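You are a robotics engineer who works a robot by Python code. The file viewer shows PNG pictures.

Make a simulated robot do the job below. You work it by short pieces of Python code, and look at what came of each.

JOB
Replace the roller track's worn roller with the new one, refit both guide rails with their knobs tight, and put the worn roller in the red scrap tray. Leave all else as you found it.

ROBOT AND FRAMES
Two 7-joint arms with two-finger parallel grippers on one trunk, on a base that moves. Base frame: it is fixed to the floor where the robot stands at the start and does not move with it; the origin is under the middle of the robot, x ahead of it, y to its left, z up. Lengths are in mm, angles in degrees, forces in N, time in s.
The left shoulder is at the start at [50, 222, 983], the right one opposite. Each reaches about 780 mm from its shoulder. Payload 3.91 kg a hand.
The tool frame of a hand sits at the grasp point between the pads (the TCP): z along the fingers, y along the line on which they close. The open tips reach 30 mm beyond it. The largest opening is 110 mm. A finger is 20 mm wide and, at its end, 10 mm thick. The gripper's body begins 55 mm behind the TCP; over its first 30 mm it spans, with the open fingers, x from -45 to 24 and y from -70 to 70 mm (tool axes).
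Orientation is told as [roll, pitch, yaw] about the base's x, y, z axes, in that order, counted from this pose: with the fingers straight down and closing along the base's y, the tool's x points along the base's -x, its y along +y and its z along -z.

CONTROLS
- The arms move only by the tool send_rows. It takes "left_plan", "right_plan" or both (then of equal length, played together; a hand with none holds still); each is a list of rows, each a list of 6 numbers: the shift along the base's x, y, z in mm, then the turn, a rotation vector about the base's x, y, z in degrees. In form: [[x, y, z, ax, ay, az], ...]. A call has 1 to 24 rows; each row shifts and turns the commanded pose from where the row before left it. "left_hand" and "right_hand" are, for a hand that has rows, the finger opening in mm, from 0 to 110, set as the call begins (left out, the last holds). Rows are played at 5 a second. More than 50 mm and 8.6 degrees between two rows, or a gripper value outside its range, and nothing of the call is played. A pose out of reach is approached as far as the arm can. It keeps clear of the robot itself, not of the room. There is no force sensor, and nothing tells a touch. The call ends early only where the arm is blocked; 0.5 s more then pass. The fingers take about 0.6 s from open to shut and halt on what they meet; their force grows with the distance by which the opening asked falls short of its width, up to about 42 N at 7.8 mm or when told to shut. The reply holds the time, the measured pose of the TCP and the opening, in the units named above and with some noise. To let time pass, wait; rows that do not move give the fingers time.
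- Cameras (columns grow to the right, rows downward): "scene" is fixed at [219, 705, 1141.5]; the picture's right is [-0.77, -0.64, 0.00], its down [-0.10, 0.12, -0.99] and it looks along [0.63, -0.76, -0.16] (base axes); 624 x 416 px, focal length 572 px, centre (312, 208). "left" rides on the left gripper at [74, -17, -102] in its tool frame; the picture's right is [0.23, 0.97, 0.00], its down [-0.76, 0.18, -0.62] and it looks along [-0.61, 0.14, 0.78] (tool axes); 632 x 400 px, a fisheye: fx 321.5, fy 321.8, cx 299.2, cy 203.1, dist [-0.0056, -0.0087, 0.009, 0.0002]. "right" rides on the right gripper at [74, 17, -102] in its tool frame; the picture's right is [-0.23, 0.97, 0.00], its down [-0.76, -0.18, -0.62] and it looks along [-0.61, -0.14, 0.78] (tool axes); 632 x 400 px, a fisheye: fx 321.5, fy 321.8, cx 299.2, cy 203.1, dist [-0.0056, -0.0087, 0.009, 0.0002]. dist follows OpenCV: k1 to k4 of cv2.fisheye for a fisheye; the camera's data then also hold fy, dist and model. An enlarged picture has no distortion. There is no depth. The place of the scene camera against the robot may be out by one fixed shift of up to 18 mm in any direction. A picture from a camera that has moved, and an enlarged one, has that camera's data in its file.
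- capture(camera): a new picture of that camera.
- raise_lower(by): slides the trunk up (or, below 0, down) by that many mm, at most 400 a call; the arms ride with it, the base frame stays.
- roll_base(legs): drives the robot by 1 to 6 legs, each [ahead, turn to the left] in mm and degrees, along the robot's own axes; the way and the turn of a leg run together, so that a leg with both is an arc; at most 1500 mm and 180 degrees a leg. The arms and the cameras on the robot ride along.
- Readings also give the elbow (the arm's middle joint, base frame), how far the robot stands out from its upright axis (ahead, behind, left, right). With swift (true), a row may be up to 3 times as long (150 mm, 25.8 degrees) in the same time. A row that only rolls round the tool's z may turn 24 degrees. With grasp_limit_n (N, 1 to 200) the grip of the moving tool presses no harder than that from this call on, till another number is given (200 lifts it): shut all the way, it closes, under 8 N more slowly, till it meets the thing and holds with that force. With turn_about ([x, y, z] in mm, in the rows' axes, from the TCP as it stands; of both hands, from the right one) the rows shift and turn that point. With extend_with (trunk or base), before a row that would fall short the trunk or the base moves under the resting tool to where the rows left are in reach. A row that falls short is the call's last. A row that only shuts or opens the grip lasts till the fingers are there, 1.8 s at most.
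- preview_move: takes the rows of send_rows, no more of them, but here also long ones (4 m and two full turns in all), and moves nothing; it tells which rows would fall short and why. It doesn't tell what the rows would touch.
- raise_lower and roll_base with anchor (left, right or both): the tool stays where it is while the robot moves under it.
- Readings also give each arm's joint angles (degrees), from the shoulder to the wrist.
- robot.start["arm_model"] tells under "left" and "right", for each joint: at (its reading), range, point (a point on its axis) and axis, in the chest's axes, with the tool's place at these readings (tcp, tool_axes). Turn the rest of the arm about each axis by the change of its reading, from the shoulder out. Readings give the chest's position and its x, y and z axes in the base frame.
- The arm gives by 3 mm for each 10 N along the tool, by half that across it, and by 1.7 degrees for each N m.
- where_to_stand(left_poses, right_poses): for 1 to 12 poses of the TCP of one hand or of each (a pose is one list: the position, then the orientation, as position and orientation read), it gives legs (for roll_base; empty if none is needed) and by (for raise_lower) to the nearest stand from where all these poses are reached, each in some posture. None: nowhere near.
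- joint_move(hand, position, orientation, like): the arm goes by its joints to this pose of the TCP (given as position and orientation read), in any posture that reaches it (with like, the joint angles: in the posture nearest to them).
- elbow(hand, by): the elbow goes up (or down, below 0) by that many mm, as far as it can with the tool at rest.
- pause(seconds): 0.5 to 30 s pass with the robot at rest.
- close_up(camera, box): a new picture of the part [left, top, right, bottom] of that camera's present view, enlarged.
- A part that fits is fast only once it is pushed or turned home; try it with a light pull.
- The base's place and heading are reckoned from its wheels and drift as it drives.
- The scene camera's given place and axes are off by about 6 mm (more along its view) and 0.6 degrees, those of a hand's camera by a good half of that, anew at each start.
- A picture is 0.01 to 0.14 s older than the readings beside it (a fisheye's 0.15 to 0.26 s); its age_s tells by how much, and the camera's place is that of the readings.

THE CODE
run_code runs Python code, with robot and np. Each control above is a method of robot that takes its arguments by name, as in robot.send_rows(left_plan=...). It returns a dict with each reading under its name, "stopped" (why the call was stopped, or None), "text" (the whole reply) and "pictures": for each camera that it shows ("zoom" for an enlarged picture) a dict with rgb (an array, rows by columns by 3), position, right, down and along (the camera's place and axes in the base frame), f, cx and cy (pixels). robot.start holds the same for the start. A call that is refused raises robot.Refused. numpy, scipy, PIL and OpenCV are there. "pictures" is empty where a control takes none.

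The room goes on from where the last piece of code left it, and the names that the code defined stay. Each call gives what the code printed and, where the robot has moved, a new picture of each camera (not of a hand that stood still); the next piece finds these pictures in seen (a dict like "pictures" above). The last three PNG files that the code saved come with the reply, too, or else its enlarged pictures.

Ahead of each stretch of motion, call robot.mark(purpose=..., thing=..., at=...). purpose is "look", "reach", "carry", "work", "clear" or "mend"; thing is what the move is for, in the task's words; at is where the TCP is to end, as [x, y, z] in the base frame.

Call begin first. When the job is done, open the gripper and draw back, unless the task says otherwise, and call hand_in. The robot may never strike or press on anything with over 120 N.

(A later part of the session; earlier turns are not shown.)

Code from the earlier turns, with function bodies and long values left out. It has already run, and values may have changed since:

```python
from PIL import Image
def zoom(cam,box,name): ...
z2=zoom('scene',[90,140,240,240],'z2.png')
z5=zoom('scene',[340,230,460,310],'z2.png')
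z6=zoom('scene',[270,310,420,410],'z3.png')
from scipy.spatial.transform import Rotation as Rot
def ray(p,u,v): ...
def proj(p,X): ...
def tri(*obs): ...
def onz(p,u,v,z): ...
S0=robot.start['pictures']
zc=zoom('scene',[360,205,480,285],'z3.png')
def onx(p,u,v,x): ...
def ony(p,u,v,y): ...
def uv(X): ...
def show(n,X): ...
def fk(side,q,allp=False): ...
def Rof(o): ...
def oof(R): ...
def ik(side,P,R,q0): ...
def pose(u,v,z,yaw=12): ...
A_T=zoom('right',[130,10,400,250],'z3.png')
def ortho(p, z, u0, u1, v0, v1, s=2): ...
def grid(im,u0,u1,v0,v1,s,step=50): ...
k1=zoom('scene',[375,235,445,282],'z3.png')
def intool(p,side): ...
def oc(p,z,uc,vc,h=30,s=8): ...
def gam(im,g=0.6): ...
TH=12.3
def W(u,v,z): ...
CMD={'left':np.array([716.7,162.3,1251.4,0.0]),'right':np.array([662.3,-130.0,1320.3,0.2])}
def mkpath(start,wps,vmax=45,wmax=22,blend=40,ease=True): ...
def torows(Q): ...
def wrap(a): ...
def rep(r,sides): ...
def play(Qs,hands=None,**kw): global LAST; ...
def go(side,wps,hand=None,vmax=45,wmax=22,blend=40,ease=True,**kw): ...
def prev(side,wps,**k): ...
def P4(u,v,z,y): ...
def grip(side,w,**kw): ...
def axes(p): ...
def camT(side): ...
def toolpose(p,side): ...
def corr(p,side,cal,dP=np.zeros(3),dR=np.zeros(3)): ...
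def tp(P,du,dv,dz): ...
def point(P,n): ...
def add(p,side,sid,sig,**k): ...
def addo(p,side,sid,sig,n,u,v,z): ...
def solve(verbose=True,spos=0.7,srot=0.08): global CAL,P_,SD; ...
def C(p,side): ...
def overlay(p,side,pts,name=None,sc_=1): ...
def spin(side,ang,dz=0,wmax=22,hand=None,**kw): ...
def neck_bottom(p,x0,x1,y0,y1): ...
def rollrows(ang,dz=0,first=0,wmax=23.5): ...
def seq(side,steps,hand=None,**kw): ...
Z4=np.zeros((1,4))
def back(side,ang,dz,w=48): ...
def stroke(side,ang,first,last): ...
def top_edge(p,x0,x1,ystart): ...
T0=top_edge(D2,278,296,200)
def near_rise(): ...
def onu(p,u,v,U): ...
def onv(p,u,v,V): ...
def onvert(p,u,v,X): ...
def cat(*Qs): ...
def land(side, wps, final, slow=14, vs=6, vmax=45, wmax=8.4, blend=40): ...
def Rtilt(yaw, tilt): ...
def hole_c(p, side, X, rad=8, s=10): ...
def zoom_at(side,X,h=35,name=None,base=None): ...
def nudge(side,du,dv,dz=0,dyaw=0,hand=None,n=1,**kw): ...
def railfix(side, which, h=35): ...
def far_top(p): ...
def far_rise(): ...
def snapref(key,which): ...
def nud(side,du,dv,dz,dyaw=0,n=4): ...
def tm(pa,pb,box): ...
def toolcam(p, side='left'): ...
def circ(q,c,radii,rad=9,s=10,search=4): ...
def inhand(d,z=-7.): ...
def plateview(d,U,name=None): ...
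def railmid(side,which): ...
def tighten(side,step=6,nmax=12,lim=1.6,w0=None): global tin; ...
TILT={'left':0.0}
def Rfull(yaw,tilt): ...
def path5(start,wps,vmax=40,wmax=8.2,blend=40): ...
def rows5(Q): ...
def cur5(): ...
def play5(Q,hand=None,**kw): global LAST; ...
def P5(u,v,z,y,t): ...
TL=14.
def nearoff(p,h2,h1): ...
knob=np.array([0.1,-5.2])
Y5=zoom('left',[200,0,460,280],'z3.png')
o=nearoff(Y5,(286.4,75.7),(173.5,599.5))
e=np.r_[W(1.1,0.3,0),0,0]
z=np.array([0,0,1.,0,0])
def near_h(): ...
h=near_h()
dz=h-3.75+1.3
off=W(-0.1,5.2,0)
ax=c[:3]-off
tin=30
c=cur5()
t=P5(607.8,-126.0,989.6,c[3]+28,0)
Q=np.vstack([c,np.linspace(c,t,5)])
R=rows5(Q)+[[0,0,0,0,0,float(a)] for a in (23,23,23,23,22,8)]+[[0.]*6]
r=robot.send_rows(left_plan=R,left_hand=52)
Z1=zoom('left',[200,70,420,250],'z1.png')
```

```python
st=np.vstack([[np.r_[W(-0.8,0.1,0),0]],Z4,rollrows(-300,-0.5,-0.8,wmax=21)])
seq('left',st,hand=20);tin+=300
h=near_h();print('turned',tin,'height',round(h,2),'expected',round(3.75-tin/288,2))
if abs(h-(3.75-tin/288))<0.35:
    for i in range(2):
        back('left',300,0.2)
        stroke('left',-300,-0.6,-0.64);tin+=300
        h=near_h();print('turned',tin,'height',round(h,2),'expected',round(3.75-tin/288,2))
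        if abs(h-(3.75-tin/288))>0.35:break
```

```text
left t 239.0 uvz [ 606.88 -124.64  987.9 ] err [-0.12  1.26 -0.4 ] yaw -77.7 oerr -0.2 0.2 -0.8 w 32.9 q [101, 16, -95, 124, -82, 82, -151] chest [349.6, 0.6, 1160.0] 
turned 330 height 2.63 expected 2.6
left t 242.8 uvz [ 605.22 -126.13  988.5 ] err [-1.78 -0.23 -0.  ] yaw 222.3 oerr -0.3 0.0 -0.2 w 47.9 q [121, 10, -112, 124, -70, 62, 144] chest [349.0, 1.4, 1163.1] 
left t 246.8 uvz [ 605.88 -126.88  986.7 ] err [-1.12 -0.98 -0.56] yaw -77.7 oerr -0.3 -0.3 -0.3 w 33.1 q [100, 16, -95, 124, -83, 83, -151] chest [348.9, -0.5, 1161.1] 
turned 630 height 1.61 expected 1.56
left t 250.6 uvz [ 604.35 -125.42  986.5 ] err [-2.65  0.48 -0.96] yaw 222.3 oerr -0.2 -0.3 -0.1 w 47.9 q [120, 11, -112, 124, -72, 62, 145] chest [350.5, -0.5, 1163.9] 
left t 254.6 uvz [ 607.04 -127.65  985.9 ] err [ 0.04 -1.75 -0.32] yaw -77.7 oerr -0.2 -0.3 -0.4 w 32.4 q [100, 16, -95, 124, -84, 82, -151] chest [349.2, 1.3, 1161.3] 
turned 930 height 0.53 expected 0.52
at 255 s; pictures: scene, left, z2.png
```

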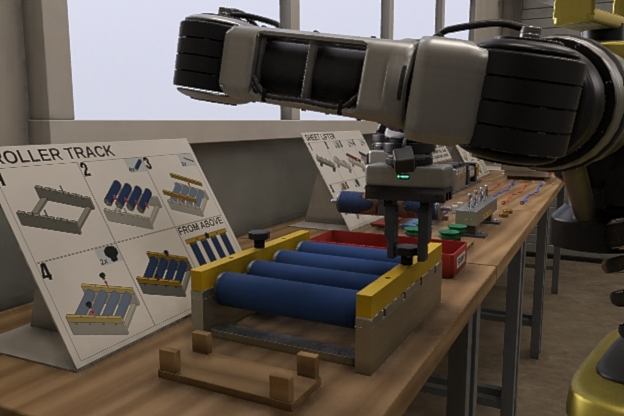

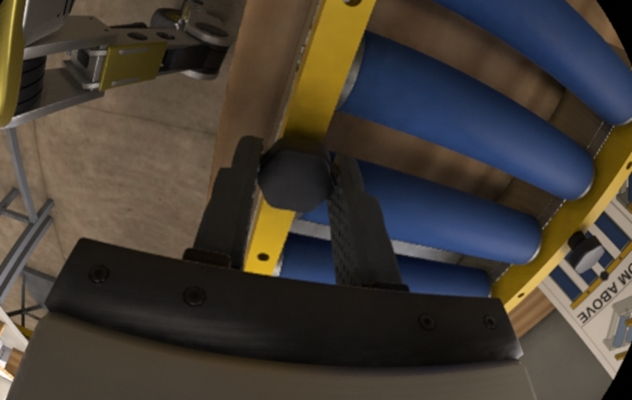

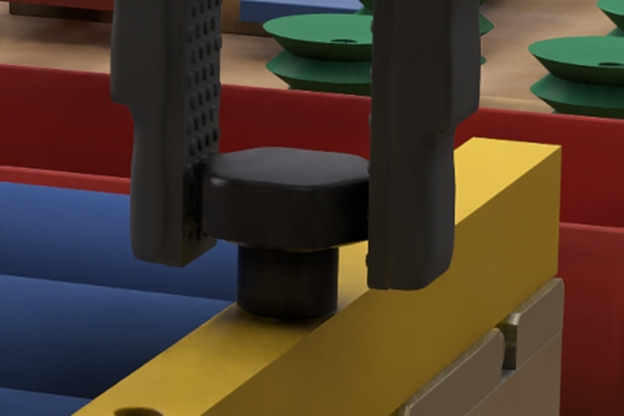

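```python
back('left',210,0.2)
Z2=robot.close_up(camera='left',box=[200,70,420,250])['pictures']['zoom']
st=np.vstack([Z4,[[0,0,-0.4,-8]],[[0,0,0,-20.5]]*6,[[0,0,0,-14]],[[0,0,-0.4,-8]],[[0,0,0,-6.3]]*9,Z4,Z4])
r=seq('left',st,hand=20);tin+=-st[:,3].sum()
print('turned',tin,'height',near_h())
Z3=robot.close_up(camera='left',box=[200,70,420,250])['pictures']['zoom']
Image.fromarray(gam(np.hstack([oc(toolcam(Z2),-11.3,0,0,25,10),oc(toolcam(Z3),-11.3,0,0,25,10)]),.5)).save('z1.png')
z5b=zoom('scene',[340,230,460,310],'z3.png');print(tm(z5,z5b,(70,310,200,400)),tm(z5,z5b,(505,55,550,150)))
```

```text
left t 257.6 uvz [ 604.32 -126.03  984.3 ] err [-2.68 -0.13 -2.12] yaw 132.3 oerr -0.4 -0.3 -0.2 w 47.5 q [111, 13, -105, 124, -78, 71, 58] chest [348.7, 0.1, 1163.0] 
left t 262.2 uvz [ 605.97 -125.06  983.3 ] err [-1.03  0.84 -2.32] yaw -77.4 oerr -0.2 0.1 0.6 w 33.1 q [100, 16, -96, 124, -83, 82, -150] chest [349.9, 1.1, 1161.3] 
turned 1139.7 height 0.04944646
(array([ 0.01, -0.94], dtype=float32), 0.9885656833648682) (array([-2.76, -0.78], dtype=float32), 0.9782882928848267)
at 262 s; pictures: scene, z2.png, z1.png, z3.png
```

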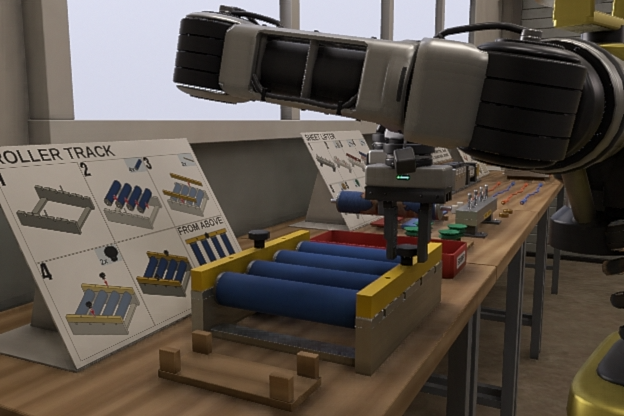

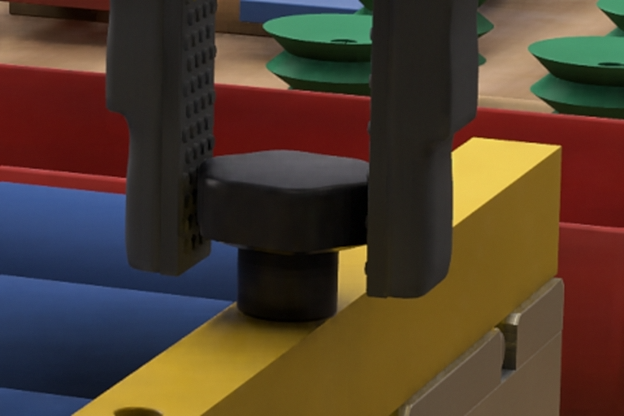

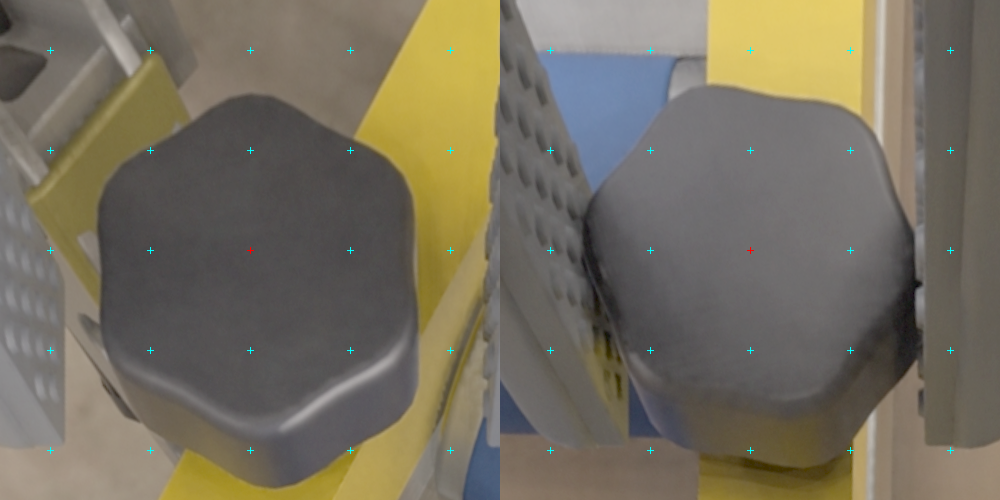

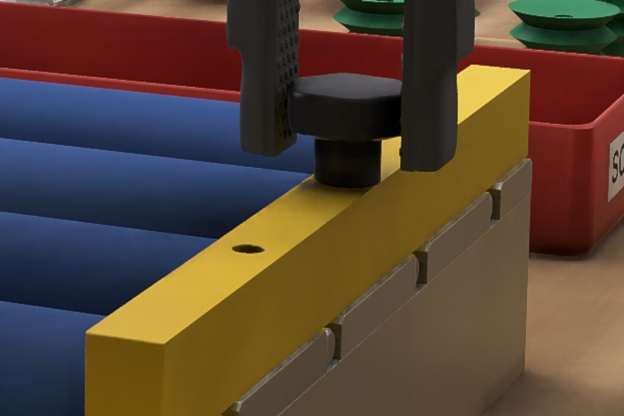

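```python
r=robot.pause(seconds=0.5);rep(r,['right'])
T1=robot.close_up(camera='right',box=[0,0,632,280])['pictures']['zoom']
Ta=C(A_T,'right');zc_=C(zc,'scene')
print('rim near-left',*[uv(x) if i==0 else x for i,x in enumerate(tri((Ta,232,219),(zc_,488,256)))])
print('rim near-right',*[uv(x) if i==0 else x for i,x in enumerate(tri((Ta,117,289),(zc_,557,195)))])
for n,x in dict(fl=(396,484),fr=(303,524)).items():print(n,uv(onz(Ta,*x,900)))
Image.fromarray(grid(ortho(C(T1,'right'),900,560,900,-600,-380,2.5),560,900,-600,-380,2.5,step=20)).save('z1.png');print(uv(toolpose(T1,'right')[0]))
print('roller tip',uv(onz(C(T1,'right'),238,35,toolpose(T1,'right')[0][2]-11.8)))
```

```text
right t 262.7 uvz [ 761.51 -486.18  987.  ] err [-0.49 -0.18  2.  ] yaw 12.3 oerr 0.3 0.2 0.4 w 47.1 q [106, 52, -110, 85, -80, 84, -162] chest [349.9, 1.1, 1161.3] 
rim near-left [ 606.44 -418.69  900.99] [0.1, 0.1]
rim near-right [ 609.84 -545.82  898.73] [1.1, 1.1]
fl [ 910.09 -417.12  900.  ]
fr [ 916.5  -541.22  900.  ]
[ 762.81 -487.51  985.38]
roller tip [ 630.89 -487.89  973.58]
at 263 s; pictures: scene, z1.png
```

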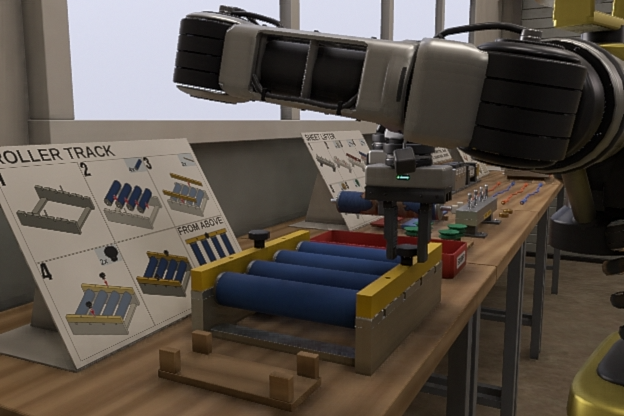

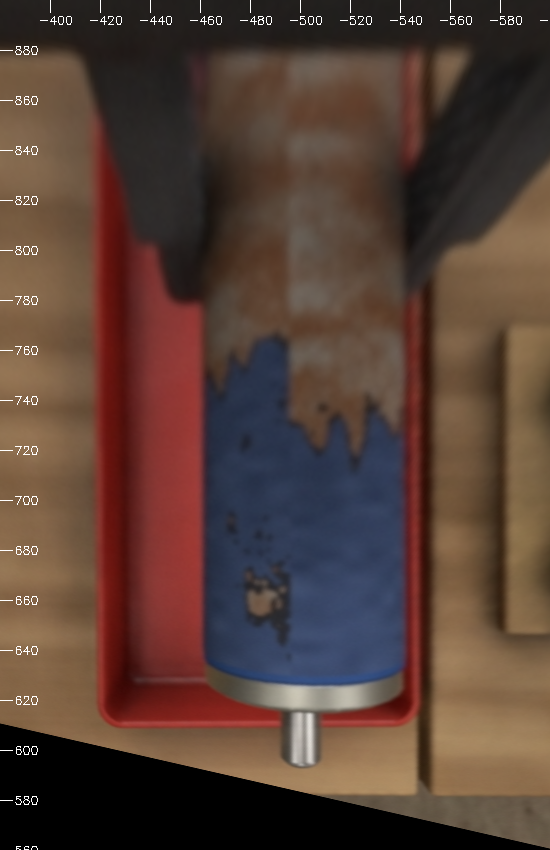

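```python
robot.mark(purpose="clear",thing="near guide rail's knob",at=(CMD['left'][:3]+[0,0,26]).tolist())
seq('left',[[0,0,0,0],[0,0,8,0],[0,0,18,0]],hand=60)
print('near knob height',near_h())
tr=P4(761.5,-482.5,888.5,TH)
robot.mark(purpose="carry",thing="worn roller",at=tr[:3].tolist())
Qr=land('right',[P4(761.5,-482.5,950,TH)],tr,slow=12,vs=4,vmax=20,blend=15)
c=CMD['left']
Ql=mkpath(c,[c+[0,0,60,0],P4(590,20,1150,-10)],vmax=40,wmax=8.4,blend=40)
print(len(Qr),len(Ql));n=max(len(Qr),len(Ql))
pad=lambda Q:np.vstack([Q]+[Q[-1]]*(n-len(Q)))
t_=robot.preview_move(left_plan=torows(pad(Ql)),right_plan=torows(pad(Qr)))['text'];print(t_);assert 'every row' in t_
play({'left':Ql,'right':Qr})
robot.pause(seconds=0.5)
T2=zoom('right',[0,0,632,280],'z1.png');print(uv(toolpose(T2,'right')[0]))
T3=zoom('scene',[290,170,480,290],'z3.png')
```

```text
left t 264.0 uvz [ 606.05 -123.75 1010.9 ] err [-0.95  2.15 -0.72] yaw -77.4 oerr -0.3 0.1 -0.5 w 60.0 q [103, 17, -92, 124, -78, 85, -152] chest [349.9, 0.7, 1161.3] 
near knob height 0.07221083
10 12
every row is in reach
left t 267.3 uvz [ 587.48   19.7  1148.5 ] err [-2.52 -0.3  -1.5 ] yaw -10.0 oerr -0.1 0.1 -0.2 w 60.0 q [127, 48, -81, 136, -46, 96, -98] chest [349.2, 0.4, 1162.6] 
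right t 267.3 uvz [ 761.74 -482.76  888.2 ] err [ 0.24 -0.26 -0.3 ] yaw 12.3 oerr 0.2 0.1 0.4 w 47.1 q [94, 50, -113, 83, -84, 71, -161] chest [349.2, 0.4, 1162.6] 
[ 761.98 -481.81  889.98]
at 268 s; pictures: scene, right, left, z2.png, z1.png, z3.png
```

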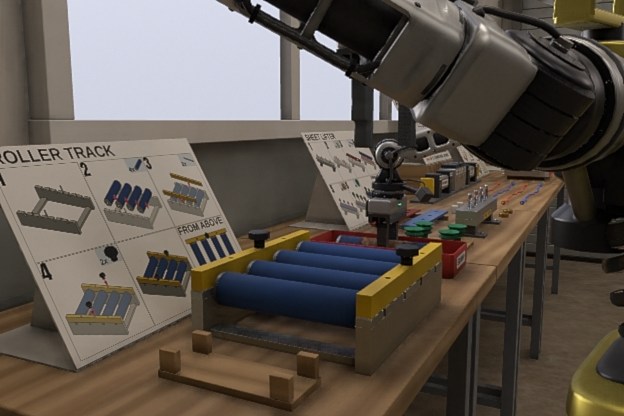

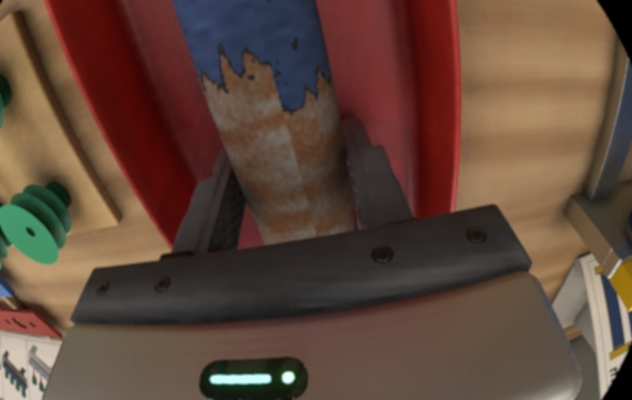

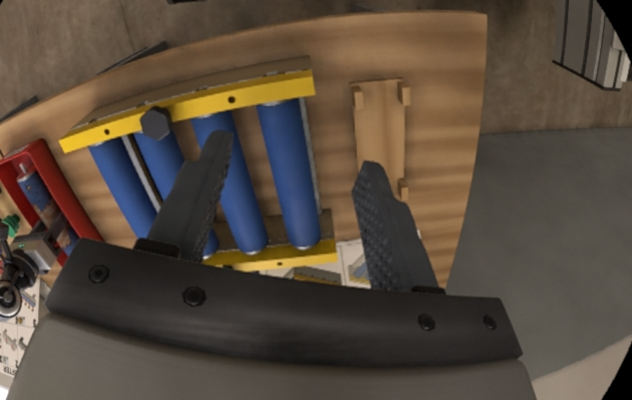

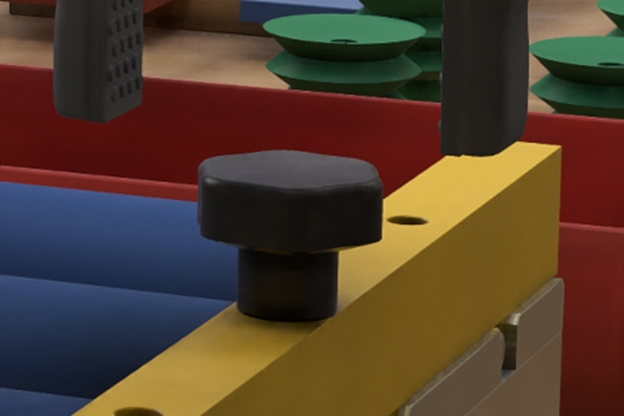

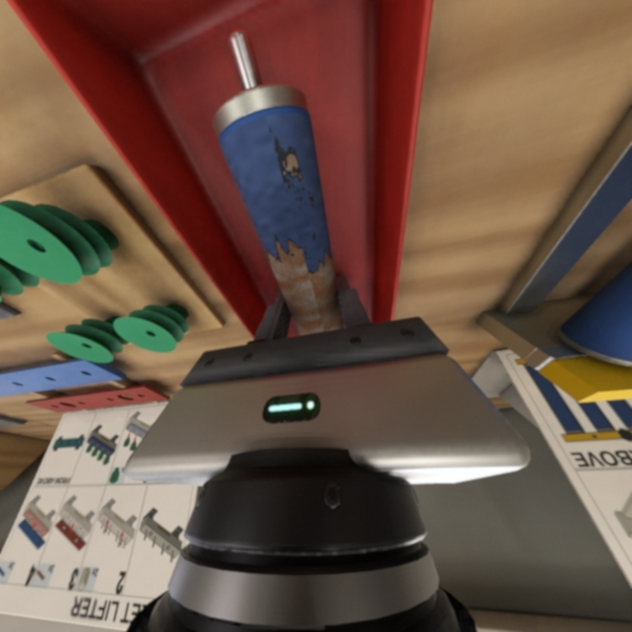

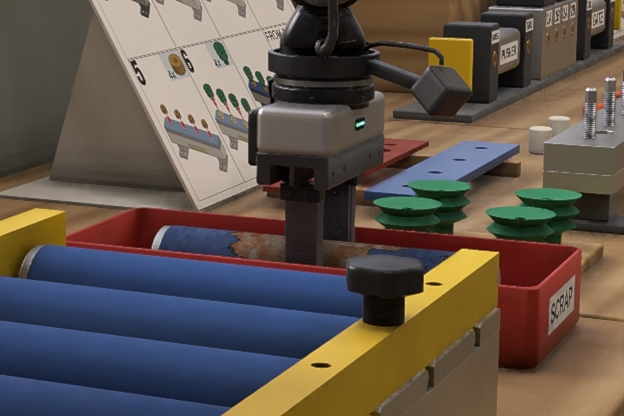

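```python
robot.mark(purpose="clear",thing="worn roller",at=W(680,-400,1140).tolist())
seq('right',[[0,0,-0.8,0],[0,0,0,0],[0,0,0,0],[0,0,10,0],[0,0,24,0],[0,0,32,0]],hand=64)
c=CMD['right']
Qr=mkpath(c,[c+[0,0,70,0],P4(680,-400,1140,TH)],vmax=42,wmax=8.4,blend=40)
play({'right':Qr,'left':np.array([CMD['left']]*2)},{'right':110,'left':110})
robot.pause(seconds=2.0)
a=zoom('scene',[170,210,470,410],'z1.png')
Image.fromarray(np.vstack([z2['rgb'] if False else a['rgb'],zoom('scene',[180,215,300,295],'z2.png')['rgb']])).save('z1.png')
b=zoom('right',[0,0,632,280],'z2.png')
c_=zoom('left',[30,20,450,290],'z3.png')
fin=robot.capture(camera='scene')['pictures']['scene']
for n,box in dict(tray=(440,245,468,278),sign=(10,150,200,250),cradle=(262,368,300,405),frame=(352,335,400,375),cups=(400,220,470,240)).items():print(n,tm(S0['scene'],fin,box))
print('far knob',far_rise(),'near knob',near_h())
Image.fromarray(b['rgb']).save('z2.png');Image.fromarray(c_['rgb']).save('z3.png')
```

```text
right t 269.9 uvz [ 759.   -483.59  953.6 ] err [-2.5  -1.09 -0.1 ] yaw 12.3 oerr 0.3 0.1 0.4 w 63.6 q [102, 52, -111, 86, -82, 79, -160] chest [349.6, 0.8, 1165.2] 
right t 271.7 uvz [ 677.86 -398.04 1138.2 ] err [-2.14  1.96 -1.8 ] yaw 12.3 oerr 0.2 0.2 0.4 w 109.7 q [123, 55, -100, 106, -67, 101, -141] chest [348.7, 1.0, 1164.1] 
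left t 271.7 uvz [ 587.08   20.2  1148.2 ] err [-2.92  0.2  -1.8 ] yaw -10.0 oerr -0.1 0.1 -0.2 w 109.8 q [127, 48, -81, 136, -46, 96, -98] chest [348.7, 1.0, 1164.1] 
tray (array([-0.03, -0.02], dtype=float32), 0.9821339249610901)
sign (array([-0.01,  0.01], dtype=float32), 0.9926497936248779)
cradle (array([ 311.13, -295.03], dtype=float32), 0.49787965416908264)
frame (array([0.1 , 0.19], dtype=float32), 0.8522200584411621)
cups (array([-0.03, -0.03], dtype=float32), 0.9904803037643433)
far knob -0.14785594643485148 near knob 0.19168527
at 274 s; pictures: scene, right, left, z1.png, z2.png, z3.png
```

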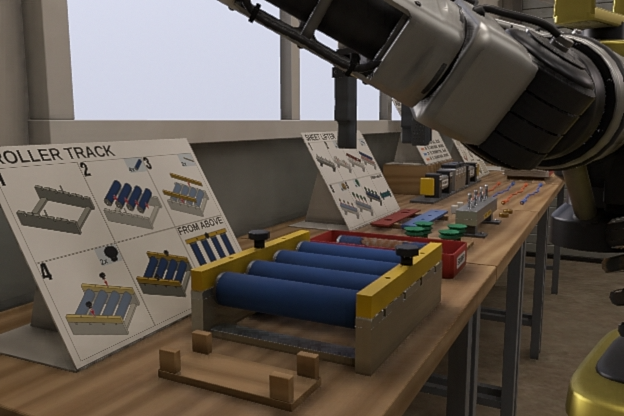

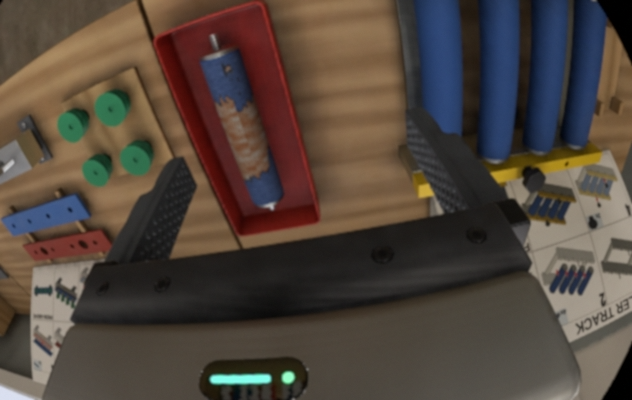

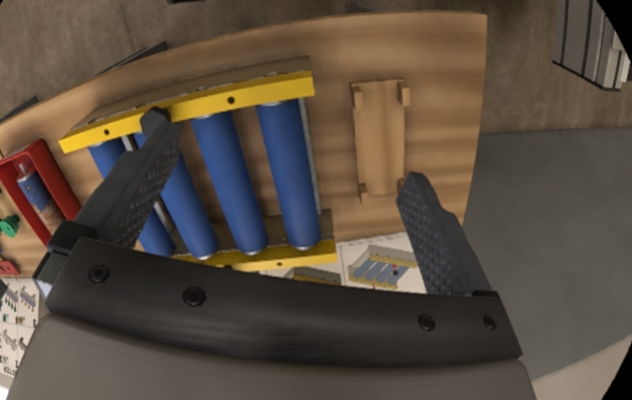

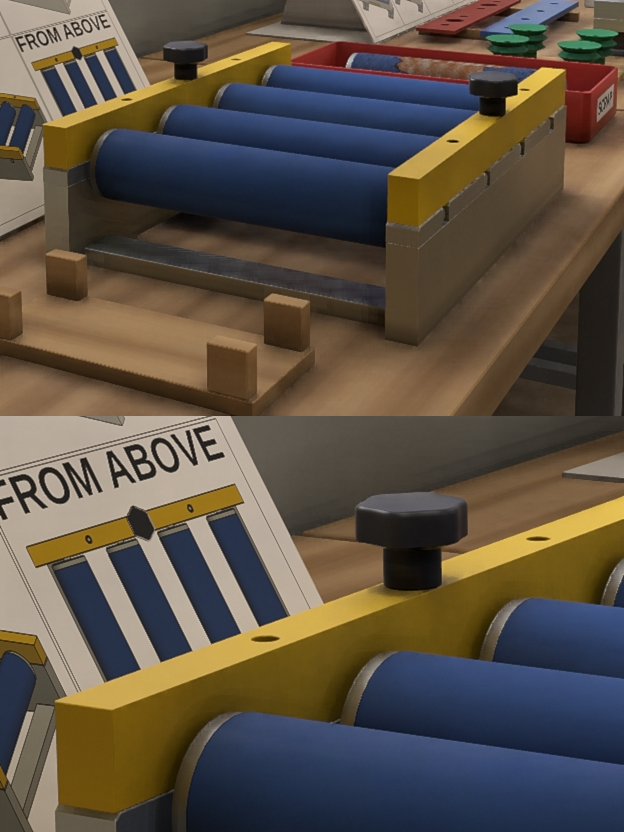

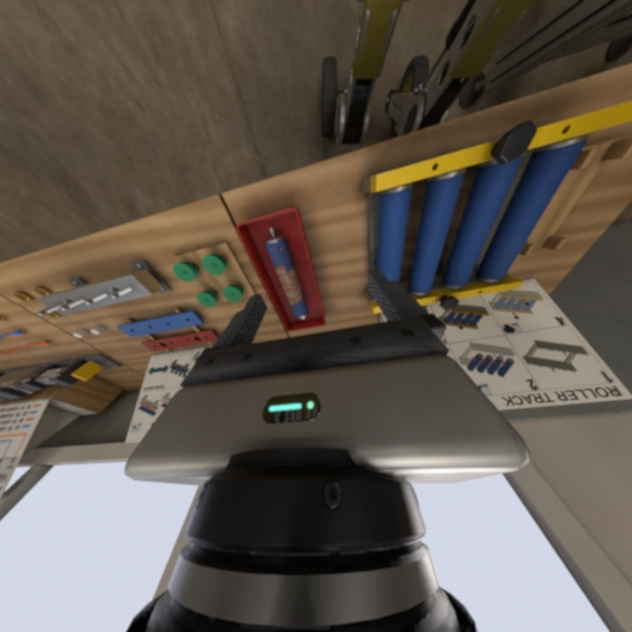

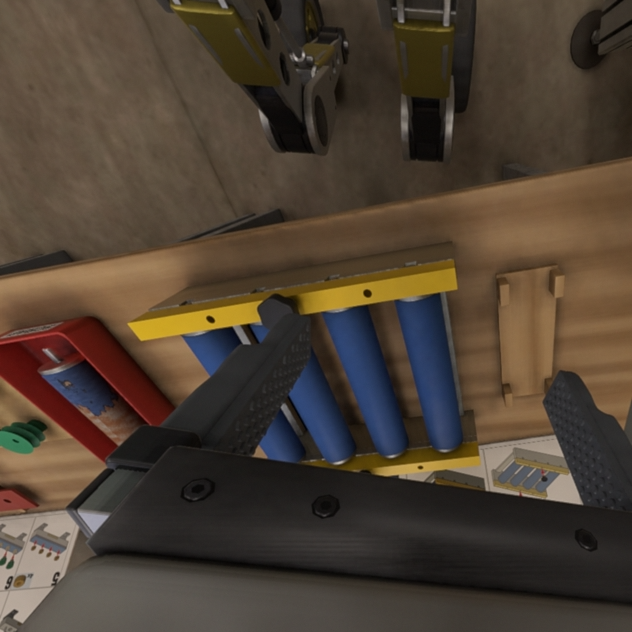

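```python
k2=zoom('scene',[375,235,445,282],'z1.png')
Image.fromarray(gam(np.hstack([k1['rgb'],k2['rgb']]),.7)).save('z1.png')
def edge(p,x0,x1,y0,y1):
    g=p['rgb'].astype(float)[y0:y1,x0:x1].mean(1)[:,0];t=(g[:4].mean()+g[-4:].mean())/2
    i=int(np.argmax(g>t));return y0+i-(g[i]-t)/(g[i]-g[i-1])
print('neck bottom, start and now (px, 0.16 mm each)',edge(k1,275,295,262,284),edge(k2,275,295,262,284))
z6b=zoom('scene',[270,310,420,410],'z2.png');print('cradle block',tm(z6,z6b,(4,265,92,385)))
```

```text
neck bottom, start and now (px, 0.16 mm each) 275.85456403269757 275.8847911227154
cradle block (array([ 1.37, -0.42], dtype=float32), 0.8802679181098938)
at 274 s; pictures: z1.png, z2.png
```

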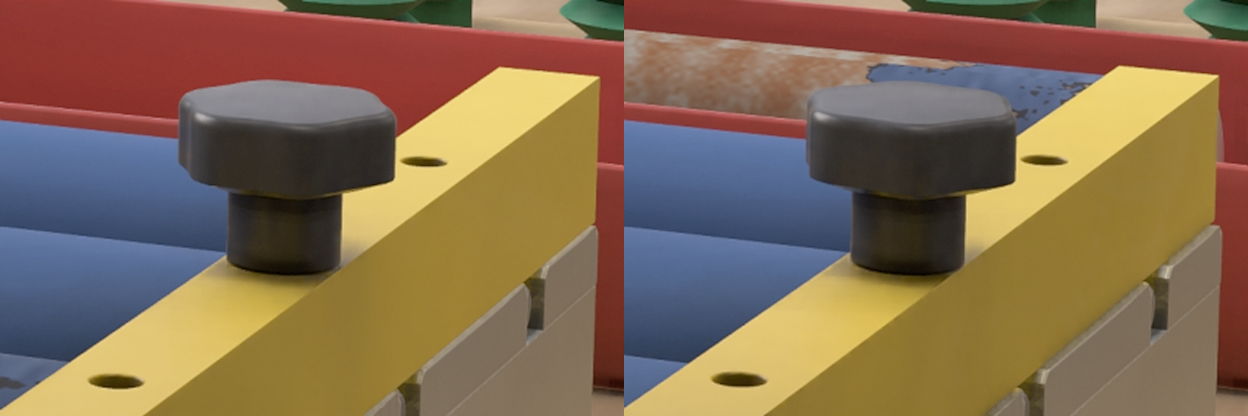

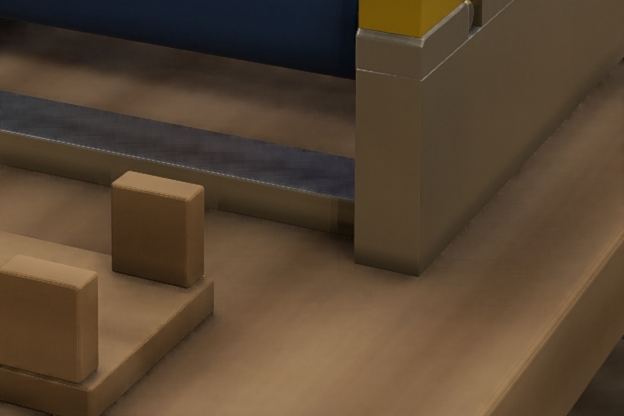

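Request:
hand_in()

```text
Handed in.
```

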